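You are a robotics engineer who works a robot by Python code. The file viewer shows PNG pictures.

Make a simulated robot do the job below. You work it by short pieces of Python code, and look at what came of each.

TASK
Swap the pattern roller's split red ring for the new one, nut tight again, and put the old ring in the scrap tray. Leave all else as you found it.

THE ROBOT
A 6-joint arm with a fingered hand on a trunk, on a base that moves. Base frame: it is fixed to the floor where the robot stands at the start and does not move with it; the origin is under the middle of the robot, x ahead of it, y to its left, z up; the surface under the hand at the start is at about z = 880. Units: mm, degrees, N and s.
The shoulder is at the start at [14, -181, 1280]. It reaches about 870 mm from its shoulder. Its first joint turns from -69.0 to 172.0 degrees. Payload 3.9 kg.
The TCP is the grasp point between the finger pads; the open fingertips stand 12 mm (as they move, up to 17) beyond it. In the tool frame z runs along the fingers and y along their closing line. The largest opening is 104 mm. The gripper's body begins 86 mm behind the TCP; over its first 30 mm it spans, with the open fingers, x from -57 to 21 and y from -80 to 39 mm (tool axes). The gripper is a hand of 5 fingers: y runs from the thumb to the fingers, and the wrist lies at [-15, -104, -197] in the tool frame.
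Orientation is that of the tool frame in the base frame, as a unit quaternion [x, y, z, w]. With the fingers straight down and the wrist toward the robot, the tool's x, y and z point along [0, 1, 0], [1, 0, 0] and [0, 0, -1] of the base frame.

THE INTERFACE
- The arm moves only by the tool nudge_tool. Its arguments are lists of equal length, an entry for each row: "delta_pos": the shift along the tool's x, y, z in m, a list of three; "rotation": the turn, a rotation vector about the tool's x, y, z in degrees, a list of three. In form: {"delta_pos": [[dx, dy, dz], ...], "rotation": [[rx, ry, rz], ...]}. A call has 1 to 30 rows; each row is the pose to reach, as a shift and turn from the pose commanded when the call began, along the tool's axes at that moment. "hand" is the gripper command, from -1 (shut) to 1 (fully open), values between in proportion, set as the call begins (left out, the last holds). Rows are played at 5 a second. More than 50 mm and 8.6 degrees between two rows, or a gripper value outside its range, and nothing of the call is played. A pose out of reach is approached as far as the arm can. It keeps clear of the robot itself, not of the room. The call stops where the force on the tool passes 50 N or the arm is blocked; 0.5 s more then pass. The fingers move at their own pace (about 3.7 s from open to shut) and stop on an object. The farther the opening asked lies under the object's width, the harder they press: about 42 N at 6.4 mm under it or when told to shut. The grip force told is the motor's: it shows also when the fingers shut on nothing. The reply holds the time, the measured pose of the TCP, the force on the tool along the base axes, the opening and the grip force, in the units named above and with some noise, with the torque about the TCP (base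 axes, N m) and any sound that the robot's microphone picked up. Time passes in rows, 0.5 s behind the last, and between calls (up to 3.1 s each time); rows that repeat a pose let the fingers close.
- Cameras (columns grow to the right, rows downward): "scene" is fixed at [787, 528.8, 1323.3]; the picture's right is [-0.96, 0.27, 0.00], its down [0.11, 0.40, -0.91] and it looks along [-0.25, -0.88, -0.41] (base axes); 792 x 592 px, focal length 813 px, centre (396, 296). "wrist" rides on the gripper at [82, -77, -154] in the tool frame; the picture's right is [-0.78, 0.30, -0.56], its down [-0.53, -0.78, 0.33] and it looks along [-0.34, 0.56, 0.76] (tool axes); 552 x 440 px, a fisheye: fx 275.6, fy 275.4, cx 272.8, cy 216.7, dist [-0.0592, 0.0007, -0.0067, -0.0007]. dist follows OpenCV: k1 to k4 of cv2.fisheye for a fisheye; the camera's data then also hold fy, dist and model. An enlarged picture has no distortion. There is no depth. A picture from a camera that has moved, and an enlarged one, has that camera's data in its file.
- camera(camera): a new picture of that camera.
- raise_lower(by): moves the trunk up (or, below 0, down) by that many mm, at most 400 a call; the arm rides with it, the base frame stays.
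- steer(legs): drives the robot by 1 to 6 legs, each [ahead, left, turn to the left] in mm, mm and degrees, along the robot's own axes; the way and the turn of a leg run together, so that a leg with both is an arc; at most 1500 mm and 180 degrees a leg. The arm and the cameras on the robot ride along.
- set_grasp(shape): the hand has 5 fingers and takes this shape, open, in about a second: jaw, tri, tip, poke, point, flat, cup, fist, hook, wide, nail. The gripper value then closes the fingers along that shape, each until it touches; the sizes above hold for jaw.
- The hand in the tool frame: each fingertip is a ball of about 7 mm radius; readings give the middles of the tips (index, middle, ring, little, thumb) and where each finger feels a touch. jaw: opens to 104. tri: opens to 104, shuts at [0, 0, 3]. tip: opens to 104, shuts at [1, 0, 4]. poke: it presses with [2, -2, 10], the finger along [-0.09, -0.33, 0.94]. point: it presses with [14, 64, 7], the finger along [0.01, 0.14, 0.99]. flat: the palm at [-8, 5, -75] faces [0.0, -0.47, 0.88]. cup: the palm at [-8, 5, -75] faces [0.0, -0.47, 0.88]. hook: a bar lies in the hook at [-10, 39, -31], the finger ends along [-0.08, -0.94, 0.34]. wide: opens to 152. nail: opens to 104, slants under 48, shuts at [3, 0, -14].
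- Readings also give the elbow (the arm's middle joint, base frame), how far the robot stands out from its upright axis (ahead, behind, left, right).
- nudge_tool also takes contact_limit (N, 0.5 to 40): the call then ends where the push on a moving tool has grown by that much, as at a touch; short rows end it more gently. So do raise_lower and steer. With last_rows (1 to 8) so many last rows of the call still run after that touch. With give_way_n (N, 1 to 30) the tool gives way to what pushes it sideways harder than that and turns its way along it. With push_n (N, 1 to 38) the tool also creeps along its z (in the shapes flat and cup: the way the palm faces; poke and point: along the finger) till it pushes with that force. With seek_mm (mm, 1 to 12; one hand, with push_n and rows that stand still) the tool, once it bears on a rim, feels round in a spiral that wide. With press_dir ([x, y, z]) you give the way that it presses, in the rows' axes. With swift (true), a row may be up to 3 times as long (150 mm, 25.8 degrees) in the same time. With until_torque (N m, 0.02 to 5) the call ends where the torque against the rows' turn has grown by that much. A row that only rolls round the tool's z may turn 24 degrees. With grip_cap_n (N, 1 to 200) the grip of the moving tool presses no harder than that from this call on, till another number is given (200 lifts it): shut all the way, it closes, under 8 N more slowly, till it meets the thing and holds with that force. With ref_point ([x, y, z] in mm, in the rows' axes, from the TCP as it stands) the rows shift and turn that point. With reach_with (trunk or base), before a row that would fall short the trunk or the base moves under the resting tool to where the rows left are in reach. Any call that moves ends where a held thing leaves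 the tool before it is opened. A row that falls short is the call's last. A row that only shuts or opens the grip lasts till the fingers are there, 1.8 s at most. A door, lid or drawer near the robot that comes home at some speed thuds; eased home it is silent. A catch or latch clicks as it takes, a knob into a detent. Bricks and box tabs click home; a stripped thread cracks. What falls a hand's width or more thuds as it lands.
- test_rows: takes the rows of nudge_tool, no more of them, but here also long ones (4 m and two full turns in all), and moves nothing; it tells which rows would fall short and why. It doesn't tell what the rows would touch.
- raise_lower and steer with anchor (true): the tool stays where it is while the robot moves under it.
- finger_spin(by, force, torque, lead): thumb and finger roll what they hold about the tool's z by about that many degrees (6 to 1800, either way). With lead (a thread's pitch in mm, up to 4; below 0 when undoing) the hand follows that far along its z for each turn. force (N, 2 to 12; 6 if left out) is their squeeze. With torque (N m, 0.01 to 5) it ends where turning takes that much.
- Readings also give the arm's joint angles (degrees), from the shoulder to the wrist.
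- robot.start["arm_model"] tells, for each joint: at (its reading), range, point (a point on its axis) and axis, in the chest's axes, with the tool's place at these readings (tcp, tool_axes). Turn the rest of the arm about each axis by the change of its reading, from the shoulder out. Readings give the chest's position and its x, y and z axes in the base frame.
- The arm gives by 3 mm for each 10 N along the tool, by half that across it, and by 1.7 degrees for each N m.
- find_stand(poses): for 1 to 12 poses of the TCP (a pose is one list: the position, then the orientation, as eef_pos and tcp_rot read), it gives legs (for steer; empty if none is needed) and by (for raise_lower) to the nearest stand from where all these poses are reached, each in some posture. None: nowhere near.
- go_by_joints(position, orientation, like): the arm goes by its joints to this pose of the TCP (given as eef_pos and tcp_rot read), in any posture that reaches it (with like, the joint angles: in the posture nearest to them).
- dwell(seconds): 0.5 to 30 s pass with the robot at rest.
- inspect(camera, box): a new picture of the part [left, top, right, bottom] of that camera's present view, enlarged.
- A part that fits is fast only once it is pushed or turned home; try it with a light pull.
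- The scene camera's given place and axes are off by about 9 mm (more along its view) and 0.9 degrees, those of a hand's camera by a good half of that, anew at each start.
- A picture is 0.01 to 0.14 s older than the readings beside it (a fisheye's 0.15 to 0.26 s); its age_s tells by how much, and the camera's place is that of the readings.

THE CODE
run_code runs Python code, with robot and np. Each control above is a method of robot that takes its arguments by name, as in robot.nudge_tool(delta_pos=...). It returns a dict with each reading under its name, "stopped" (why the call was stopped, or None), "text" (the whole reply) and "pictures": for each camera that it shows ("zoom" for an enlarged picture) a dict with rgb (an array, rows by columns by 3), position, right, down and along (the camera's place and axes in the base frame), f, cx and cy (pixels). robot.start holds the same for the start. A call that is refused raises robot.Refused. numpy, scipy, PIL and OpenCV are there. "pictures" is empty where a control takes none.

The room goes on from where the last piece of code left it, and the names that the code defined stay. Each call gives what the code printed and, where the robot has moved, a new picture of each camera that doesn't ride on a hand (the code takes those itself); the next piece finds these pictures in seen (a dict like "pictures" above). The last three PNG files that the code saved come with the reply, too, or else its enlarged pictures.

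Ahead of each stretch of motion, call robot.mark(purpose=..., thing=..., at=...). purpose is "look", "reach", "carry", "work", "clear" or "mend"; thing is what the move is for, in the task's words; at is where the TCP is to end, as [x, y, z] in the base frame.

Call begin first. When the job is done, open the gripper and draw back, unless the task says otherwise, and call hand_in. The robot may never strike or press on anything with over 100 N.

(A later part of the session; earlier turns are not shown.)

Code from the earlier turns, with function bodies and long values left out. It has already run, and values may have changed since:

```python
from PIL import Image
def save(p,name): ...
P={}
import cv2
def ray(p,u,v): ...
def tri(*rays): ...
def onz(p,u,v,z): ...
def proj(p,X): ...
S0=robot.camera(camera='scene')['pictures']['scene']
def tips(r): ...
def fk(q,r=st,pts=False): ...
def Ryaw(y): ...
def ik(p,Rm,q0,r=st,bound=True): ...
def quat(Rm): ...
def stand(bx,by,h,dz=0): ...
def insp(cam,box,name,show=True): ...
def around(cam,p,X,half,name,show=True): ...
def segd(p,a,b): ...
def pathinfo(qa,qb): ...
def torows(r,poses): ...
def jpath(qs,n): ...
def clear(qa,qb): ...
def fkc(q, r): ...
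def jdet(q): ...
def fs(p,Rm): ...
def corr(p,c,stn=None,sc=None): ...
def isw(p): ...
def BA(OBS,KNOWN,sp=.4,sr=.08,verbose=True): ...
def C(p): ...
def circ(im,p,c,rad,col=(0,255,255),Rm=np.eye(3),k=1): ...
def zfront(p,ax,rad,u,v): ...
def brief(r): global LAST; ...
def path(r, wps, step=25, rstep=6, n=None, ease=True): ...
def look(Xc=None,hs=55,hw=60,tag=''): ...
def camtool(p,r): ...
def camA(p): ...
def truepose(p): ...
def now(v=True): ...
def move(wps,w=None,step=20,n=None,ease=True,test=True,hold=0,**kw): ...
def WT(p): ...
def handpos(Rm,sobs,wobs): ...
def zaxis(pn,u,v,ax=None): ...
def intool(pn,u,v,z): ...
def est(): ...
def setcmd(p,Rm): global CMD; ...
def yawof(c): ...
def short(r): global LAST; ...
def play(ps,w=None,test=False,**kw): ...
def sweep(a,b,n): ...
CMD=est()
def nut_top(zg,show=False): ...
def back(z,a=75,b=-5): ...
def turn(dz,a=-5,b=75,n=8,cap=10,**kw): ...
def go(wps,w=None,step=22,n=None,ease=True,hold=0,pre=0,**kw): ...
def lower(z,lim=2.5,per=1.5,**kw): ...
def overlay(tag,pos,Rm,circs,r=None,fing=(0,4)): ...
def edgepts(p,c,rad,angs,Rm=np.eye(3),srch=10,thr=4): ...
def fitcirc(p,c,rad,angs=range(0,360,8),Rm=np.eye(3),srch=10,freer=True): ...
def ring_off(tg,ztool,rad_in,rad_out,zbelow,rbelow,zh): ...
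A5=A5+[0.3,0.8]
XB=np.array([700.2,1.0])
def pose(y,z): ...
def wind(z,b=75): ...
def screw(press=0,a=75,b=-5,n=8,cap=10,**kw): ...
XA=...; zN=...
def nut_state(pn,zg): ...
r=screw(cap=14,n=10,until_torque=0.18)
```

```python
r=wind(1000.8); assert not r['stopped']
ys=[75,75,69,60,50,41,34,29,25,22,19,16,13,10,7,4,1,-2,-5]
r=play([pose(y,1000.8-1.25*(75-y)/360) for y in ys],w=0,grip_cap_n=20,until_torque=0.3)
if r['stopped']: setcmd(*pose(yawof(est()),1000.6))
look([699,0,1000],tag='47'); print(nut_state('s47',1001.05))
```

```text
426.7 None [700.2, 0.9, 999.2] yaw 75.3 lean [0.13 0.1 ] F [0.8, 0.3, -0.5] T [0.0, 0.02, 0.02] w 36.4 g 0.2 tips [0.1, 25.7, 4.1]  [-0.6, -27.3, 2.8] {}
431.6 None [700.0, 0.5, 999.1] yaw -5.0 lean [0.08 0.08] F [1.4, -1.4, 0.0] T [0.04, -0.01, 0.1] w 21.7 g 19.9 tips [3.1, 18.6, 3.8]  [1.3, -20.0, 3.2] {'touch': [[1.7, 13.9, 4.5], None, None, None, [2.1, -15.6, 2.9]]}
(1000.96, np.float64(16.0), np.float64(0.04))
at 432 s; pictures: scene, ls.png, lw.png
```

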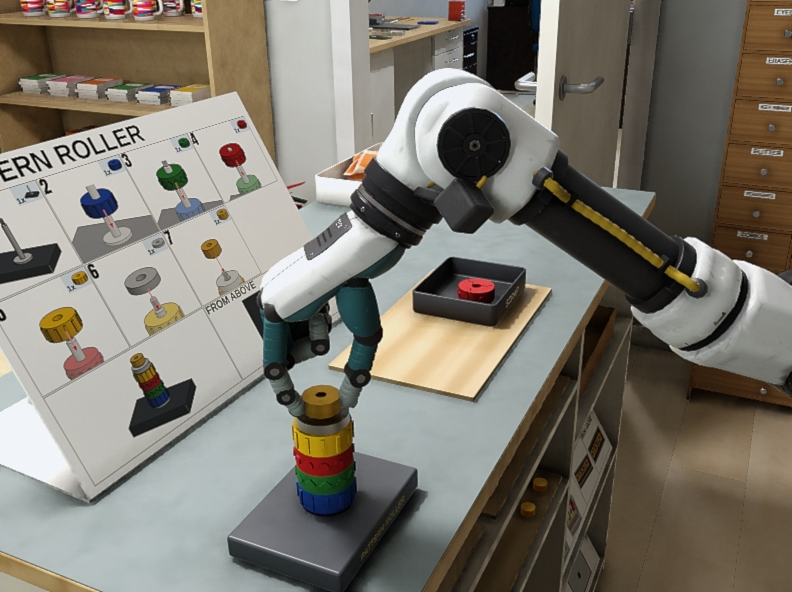

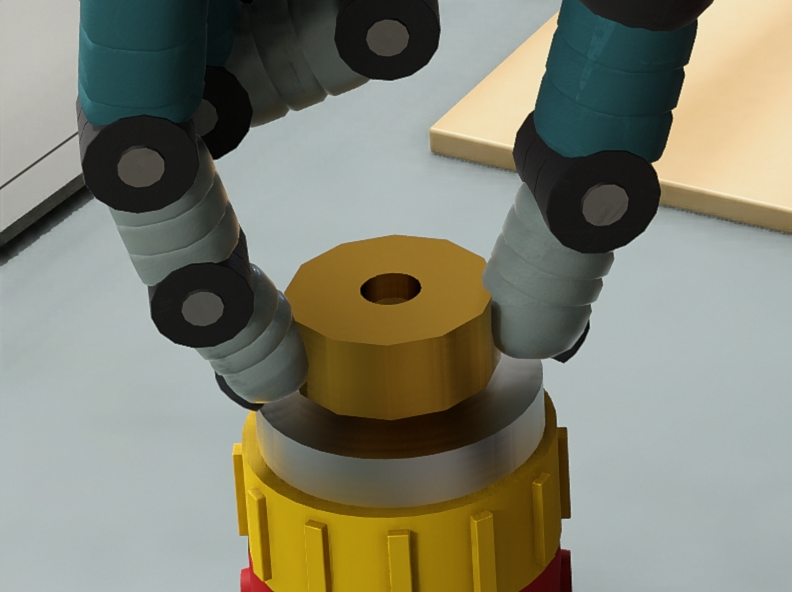

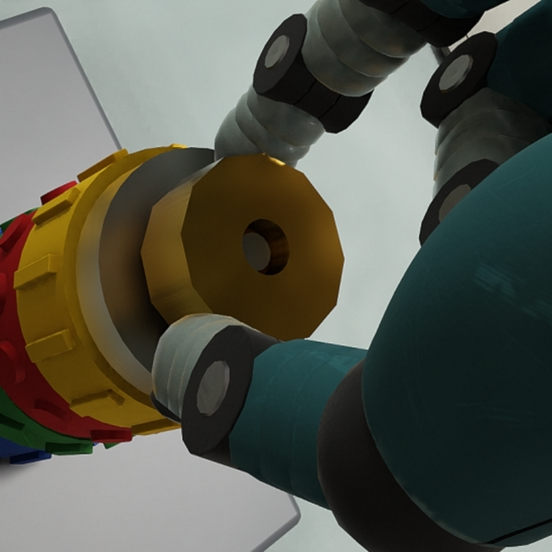

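```python
r=wind(1001.0,b=25); assert not r['stopped']
look([699,0,1000],tag='48'); print(nut_state('s48',1001.0))
ys=[25,25]+list(np.arange(23,-5.1,-2))
r=play([pose(y,1001.0) for y in ys],w=0,grip_cap_n=22,until_torque=0.22)
if r['stopped']: setcmd(*pose(yawof(est()),1001.0))
look([699,0,1000],tag='49'); print(nut_state('s49',1001.0)); save(P['s48'],'a.png')
```

```text
433.6 None [700.6, -0.5, 1000.0] yaw 25.2 lean [-0.16 -0.04] F [-0.3, 0.2, -0.1] T [0.0, 0.0, -0.01] w 37.3 g 0.0 tips [-0.3, 25.8, 3.9]  [-0.8, -27.2, 3.4] {}
(1001.0, np.float64(16.0), np.float64(0.037))
439.8 None [700.6, -0.7, 999.5] yaw -4.5 lean [0.09 0.24] F [-0.5, -0.3, 2.0] T [0.0, -0.02, 0.22] w 22.0 g 21.7 tips [0.0, 18.4, 4.6]  [0.1, -21.2, 3.0] {'touch': [[-0.8, 13.7, 4.6], None, None, None, [1.5, -14.4, 2.1]]}
(1000.88, np.float64(19.0), np.float64(0.035))
at 440 s; pictures: scene, ls.png, lw.png, a.png
```

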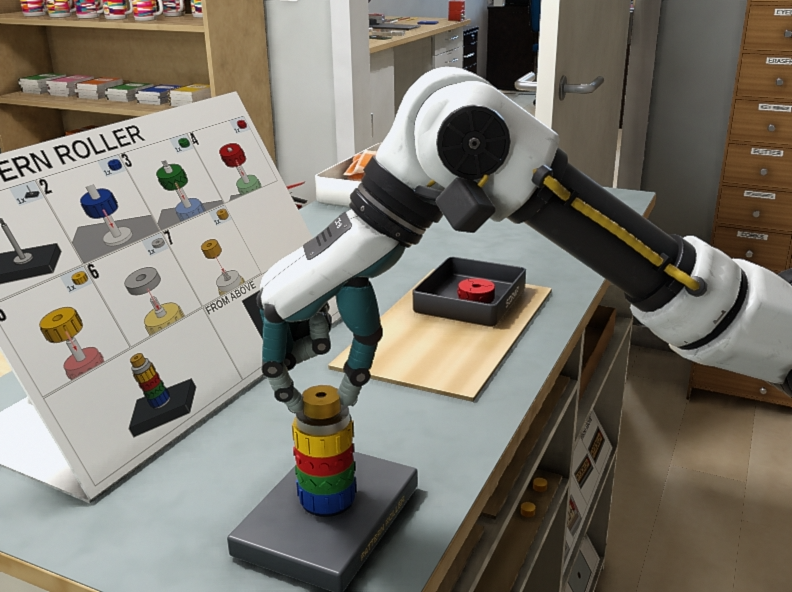

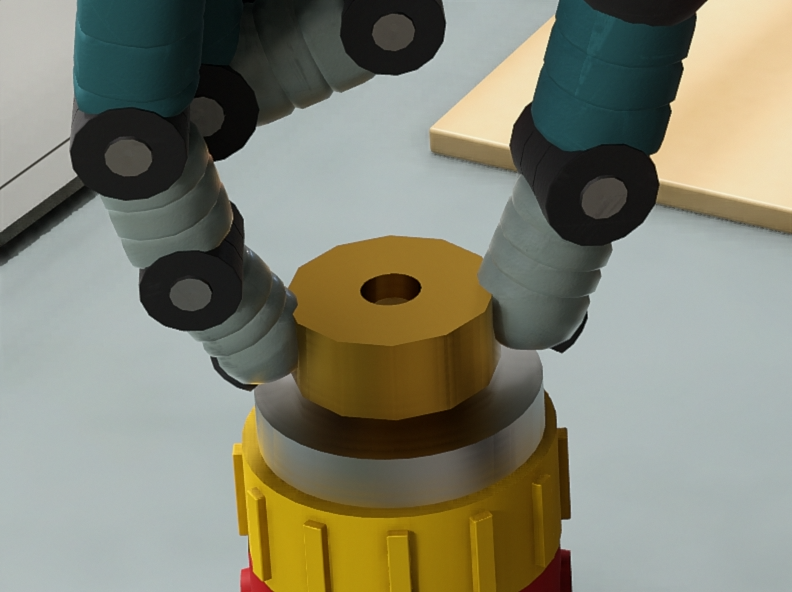

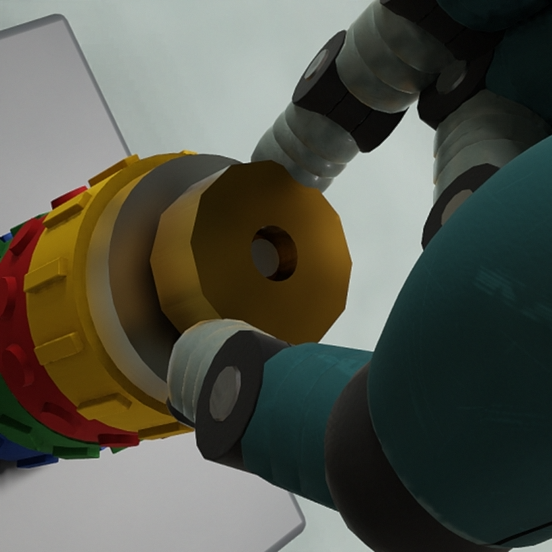

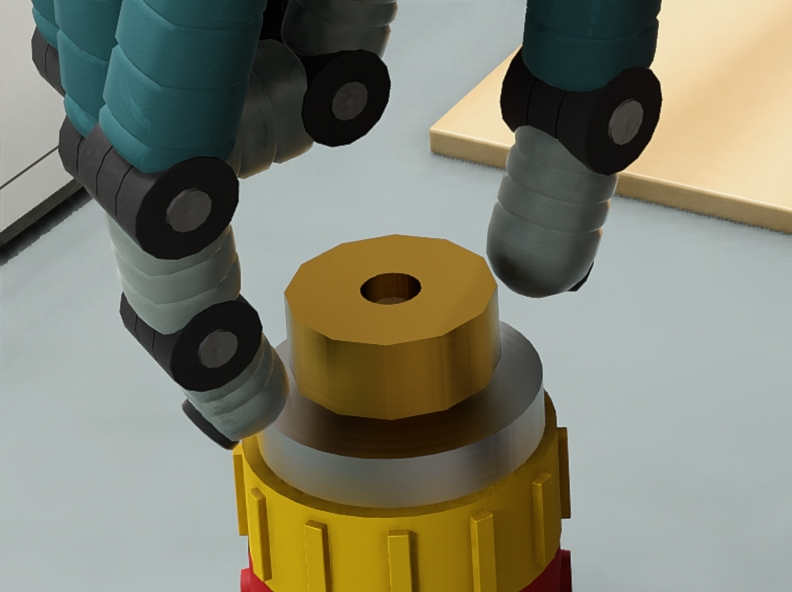

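```python
p=insp('scene',[215,440,435,592],'s9_base')
a=cv2.cvtColor(P['s0_base']['rgb'],cv2.COLOR_RGB2GRAY).astype(np.float32); b=cv2.cvtColor(p['rgb'],cv2.COLOR_RGB2GRAY).astype(np.float32)
def hp(x): return cv2.GaussianBlur(x,(0,0),1)-cv2.GaussianBlur(x,(0,0),4)
for (x0,y0,x1,y1) in [(500,200,700,450),(30,300,130,450),(660,70,760,200)]:
    w=np.eye(2,3,dtype=np.float32); cc,w=cv2.findTransformECC(hp(a)[y0:y1,x0:x1],hp(b)[y0:y1,x0:x1],w,cv2.MOTION_TRANSLATION); print(round(cc,2),w[:,2],'px; mm/px',650/p['f'])
print(nut_state('s_stack',1001.05),nut_state('s4',1001.05),nut_state('s49',1001))
```

```text
0.98 [ 0.14 -0.12] px; mm/px 0.22201728319158384
1.0 [ 0.11 -0.06] px; mm/px 0.22201728319158384
1.0 [0.03 0.07] px; mm/px 0.22201728319158384
(1001.07, np.float64(18.5), np.float64(0.041)) (1001.05, np.float64(18.5), np.float64(0.038)) (1000.88, np.float64(19.0), np.float64(0.035))
at 440 s; pictures: s9_base.png
```

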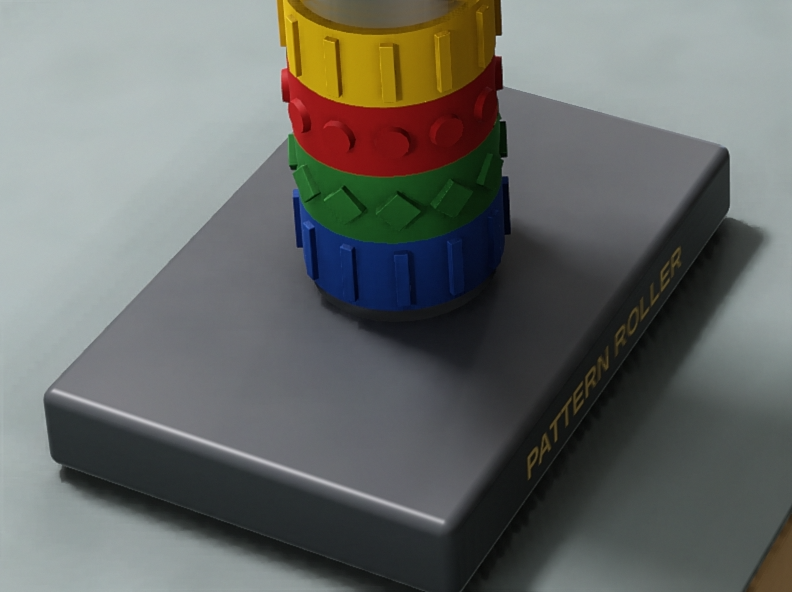

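```python
robot.mark(purpose='clear',thing='nut',at=[630,0,1100])
r=go([([*XA,1050],-5,25),([630,0,1100],-5)],w=104,pre=1)
short(robot.dwell(seconds=0.5))
insp('scene',[255,375,395,525],'f_stack'); insp('scene',[400,240,560,340],'f_tray'); print(nut_state('f_stack',1000.9))
Sf=robot.camera(camera='scene')['pictures']['scene']
Image.fromarray(np.clip(np.abs(Sf['rgb'].astype(int)-S0['rgb'])*3,0,255).astype(np.uint8)).save('a.png')
```

```text
443.4 None [630.5, -2.6, 1097.7] yaw -4.9 lean [0.25 0.23] F [-0.2, -0.2, -0.4] T [0.02, 0.0, 0.03] w 97.9 g 0.0 tips [-0.6, 58.1, 2.0]  [0.0, -60.3, 1.7] {}
443.9 None [630.5, -2.4, 1097.8] yaw -4.9 lean [0.17 0.15] F [-0.1, 0.0, 0.6] T [0.0, -0.02, -0.02] w 97.9 g 0.0 tips [-0.6, 58.1, 2.0]  [0.0, -60.3, 1.7] {'mean force': [0.29, -0.16, 0.1]}
(1001.01, np.float64(20.0), np.float64(0.033))
at 444 s; pictures: scene, f_stack.png, f_tray.png, a.png
```

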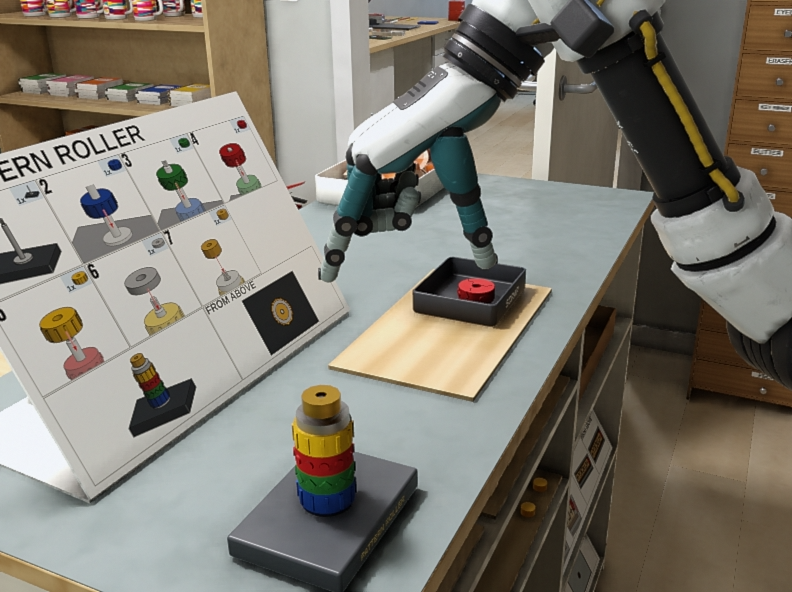

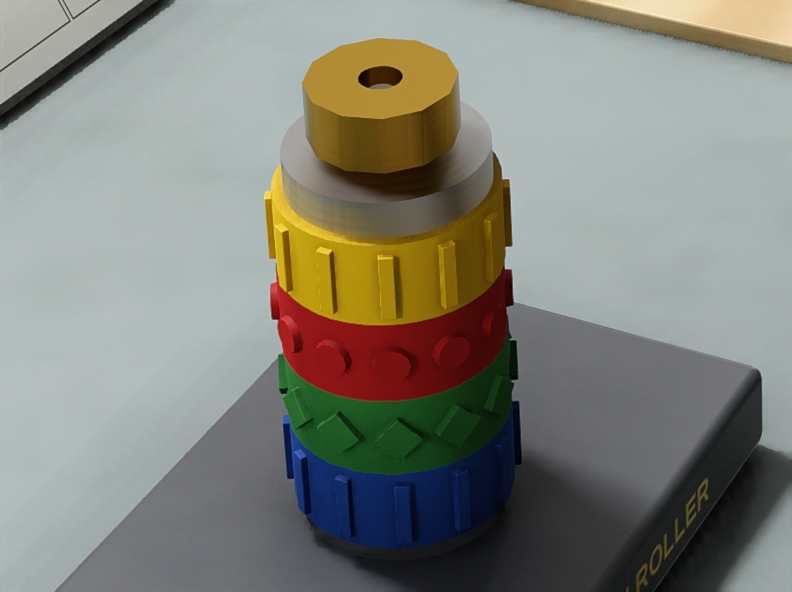

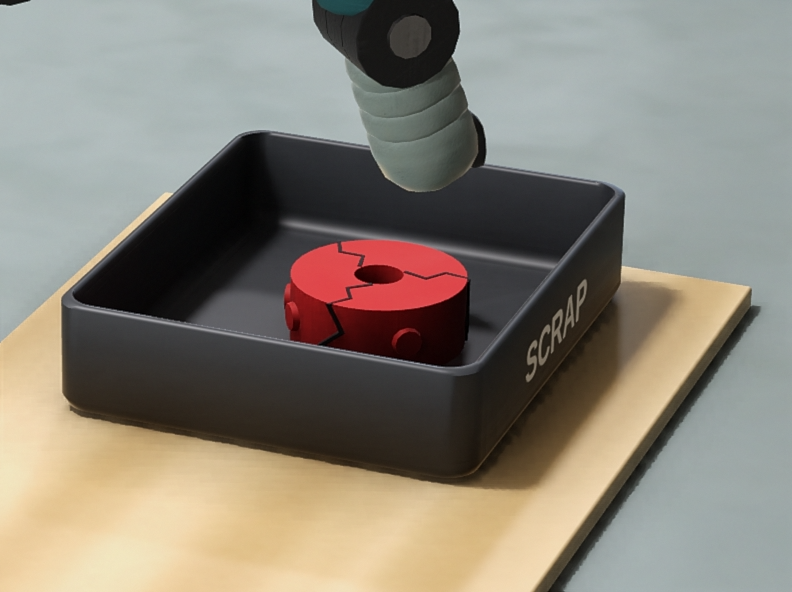

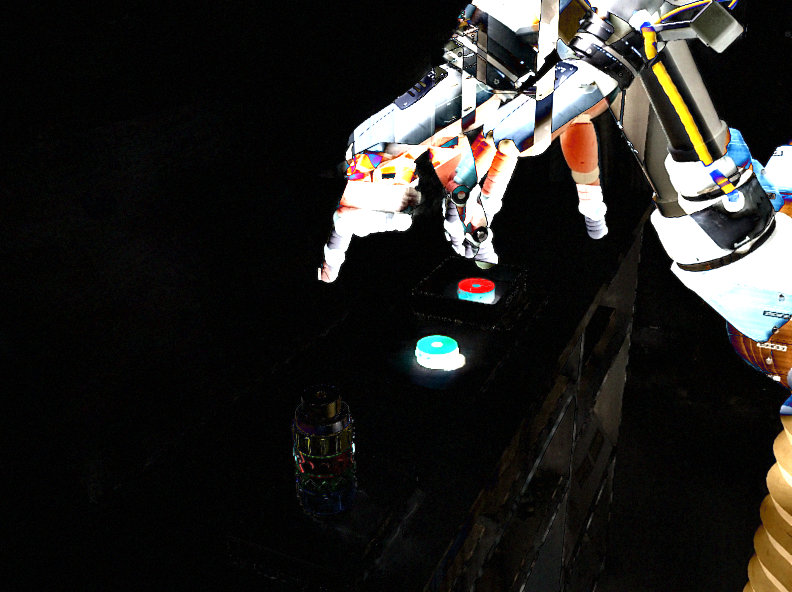

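```python
around('scene',C(S0),[699,0,997],55,'f4',False); around('scene',C(S0),[699,0,1000],55,'f49',False)
print(nut_state('f4',1001),nut_state('f49',1001),'start',nut_state('s4',1001),'before snug',nut_state('s48',1001))
def sh(n1,n2,box):
    a,b=[hp(cv2.cvtColor(P[n]['rgb'],cv2.COLOR_RGB2GRAY).astype(np.float32)) for n in(n1,n2)]; x0,y0,x1,y1=box
    cc,w=cv2.findTransformECC(a[y0:y1,x0:x1],b[y0:y1,x0:x1],np.eye(2,3,dtype=np.float32),cv2.MOTION_TRANSLATION); return cc,w[:,2],P[n1]['cy']-P[n2]['cy']
print(sh('s_stack','f_stack',(295,30,470,64)),sh('s4','f4',(290,205,490,250)),sh('s48','f49',(290,222,480,268)))
```

```text
(1000.98, np.float64(19.5), np.float64(0.032)) (1000.97, np.float64(19.5), np.float64(0.032)) start (1001.05, np.float64(18.5), np.float64(0.038)) before snug (1001.0, np.float64(16.0), np.float64(0.037))
(0.9894531515284133, array([-0.03,  0.31], dtype=float32), 0.0) (0.9897632170210087, array([-0.06,  0.43], dtype=float32), 0.0) (0.9678236955903102, array([-0.21,  0.16], dtype=float32), 0.0)
at 444 s; pictures: 525_zoom.png, 526_zoom.png
```

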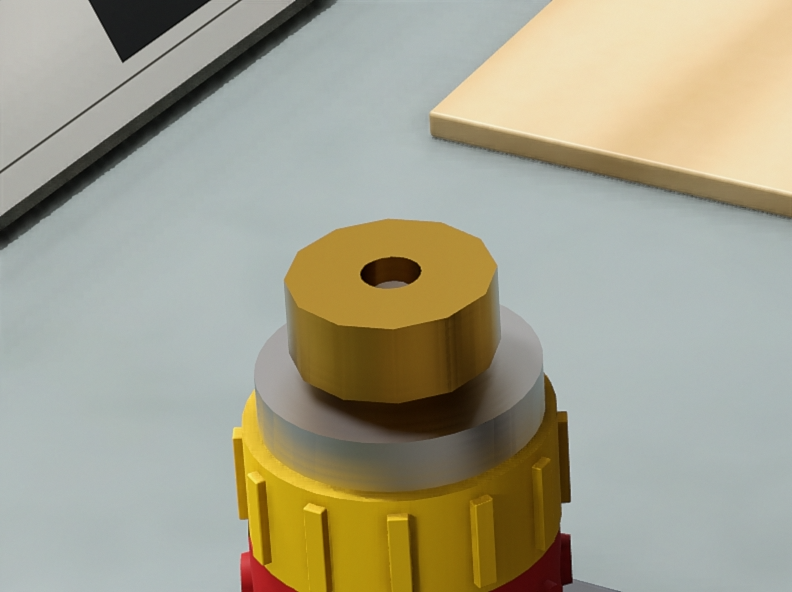

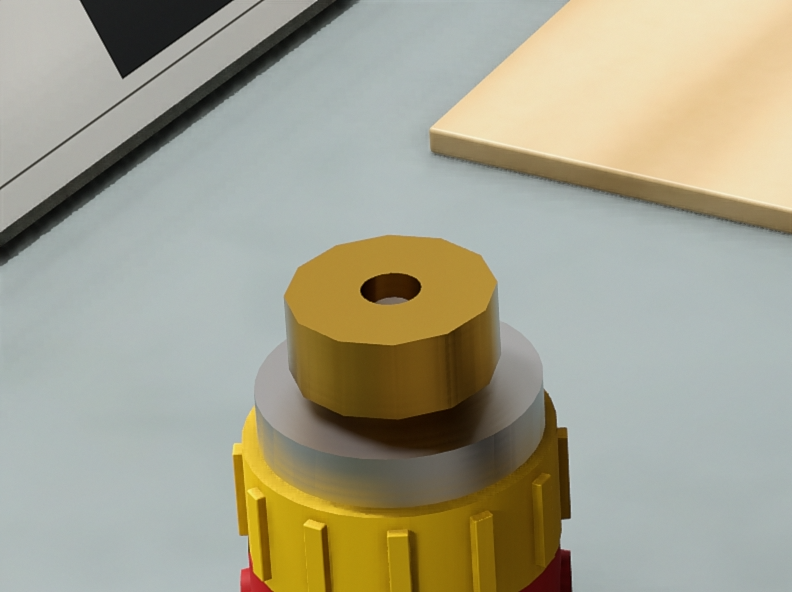

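Request:
hand_in()

```text
Handed in.
```

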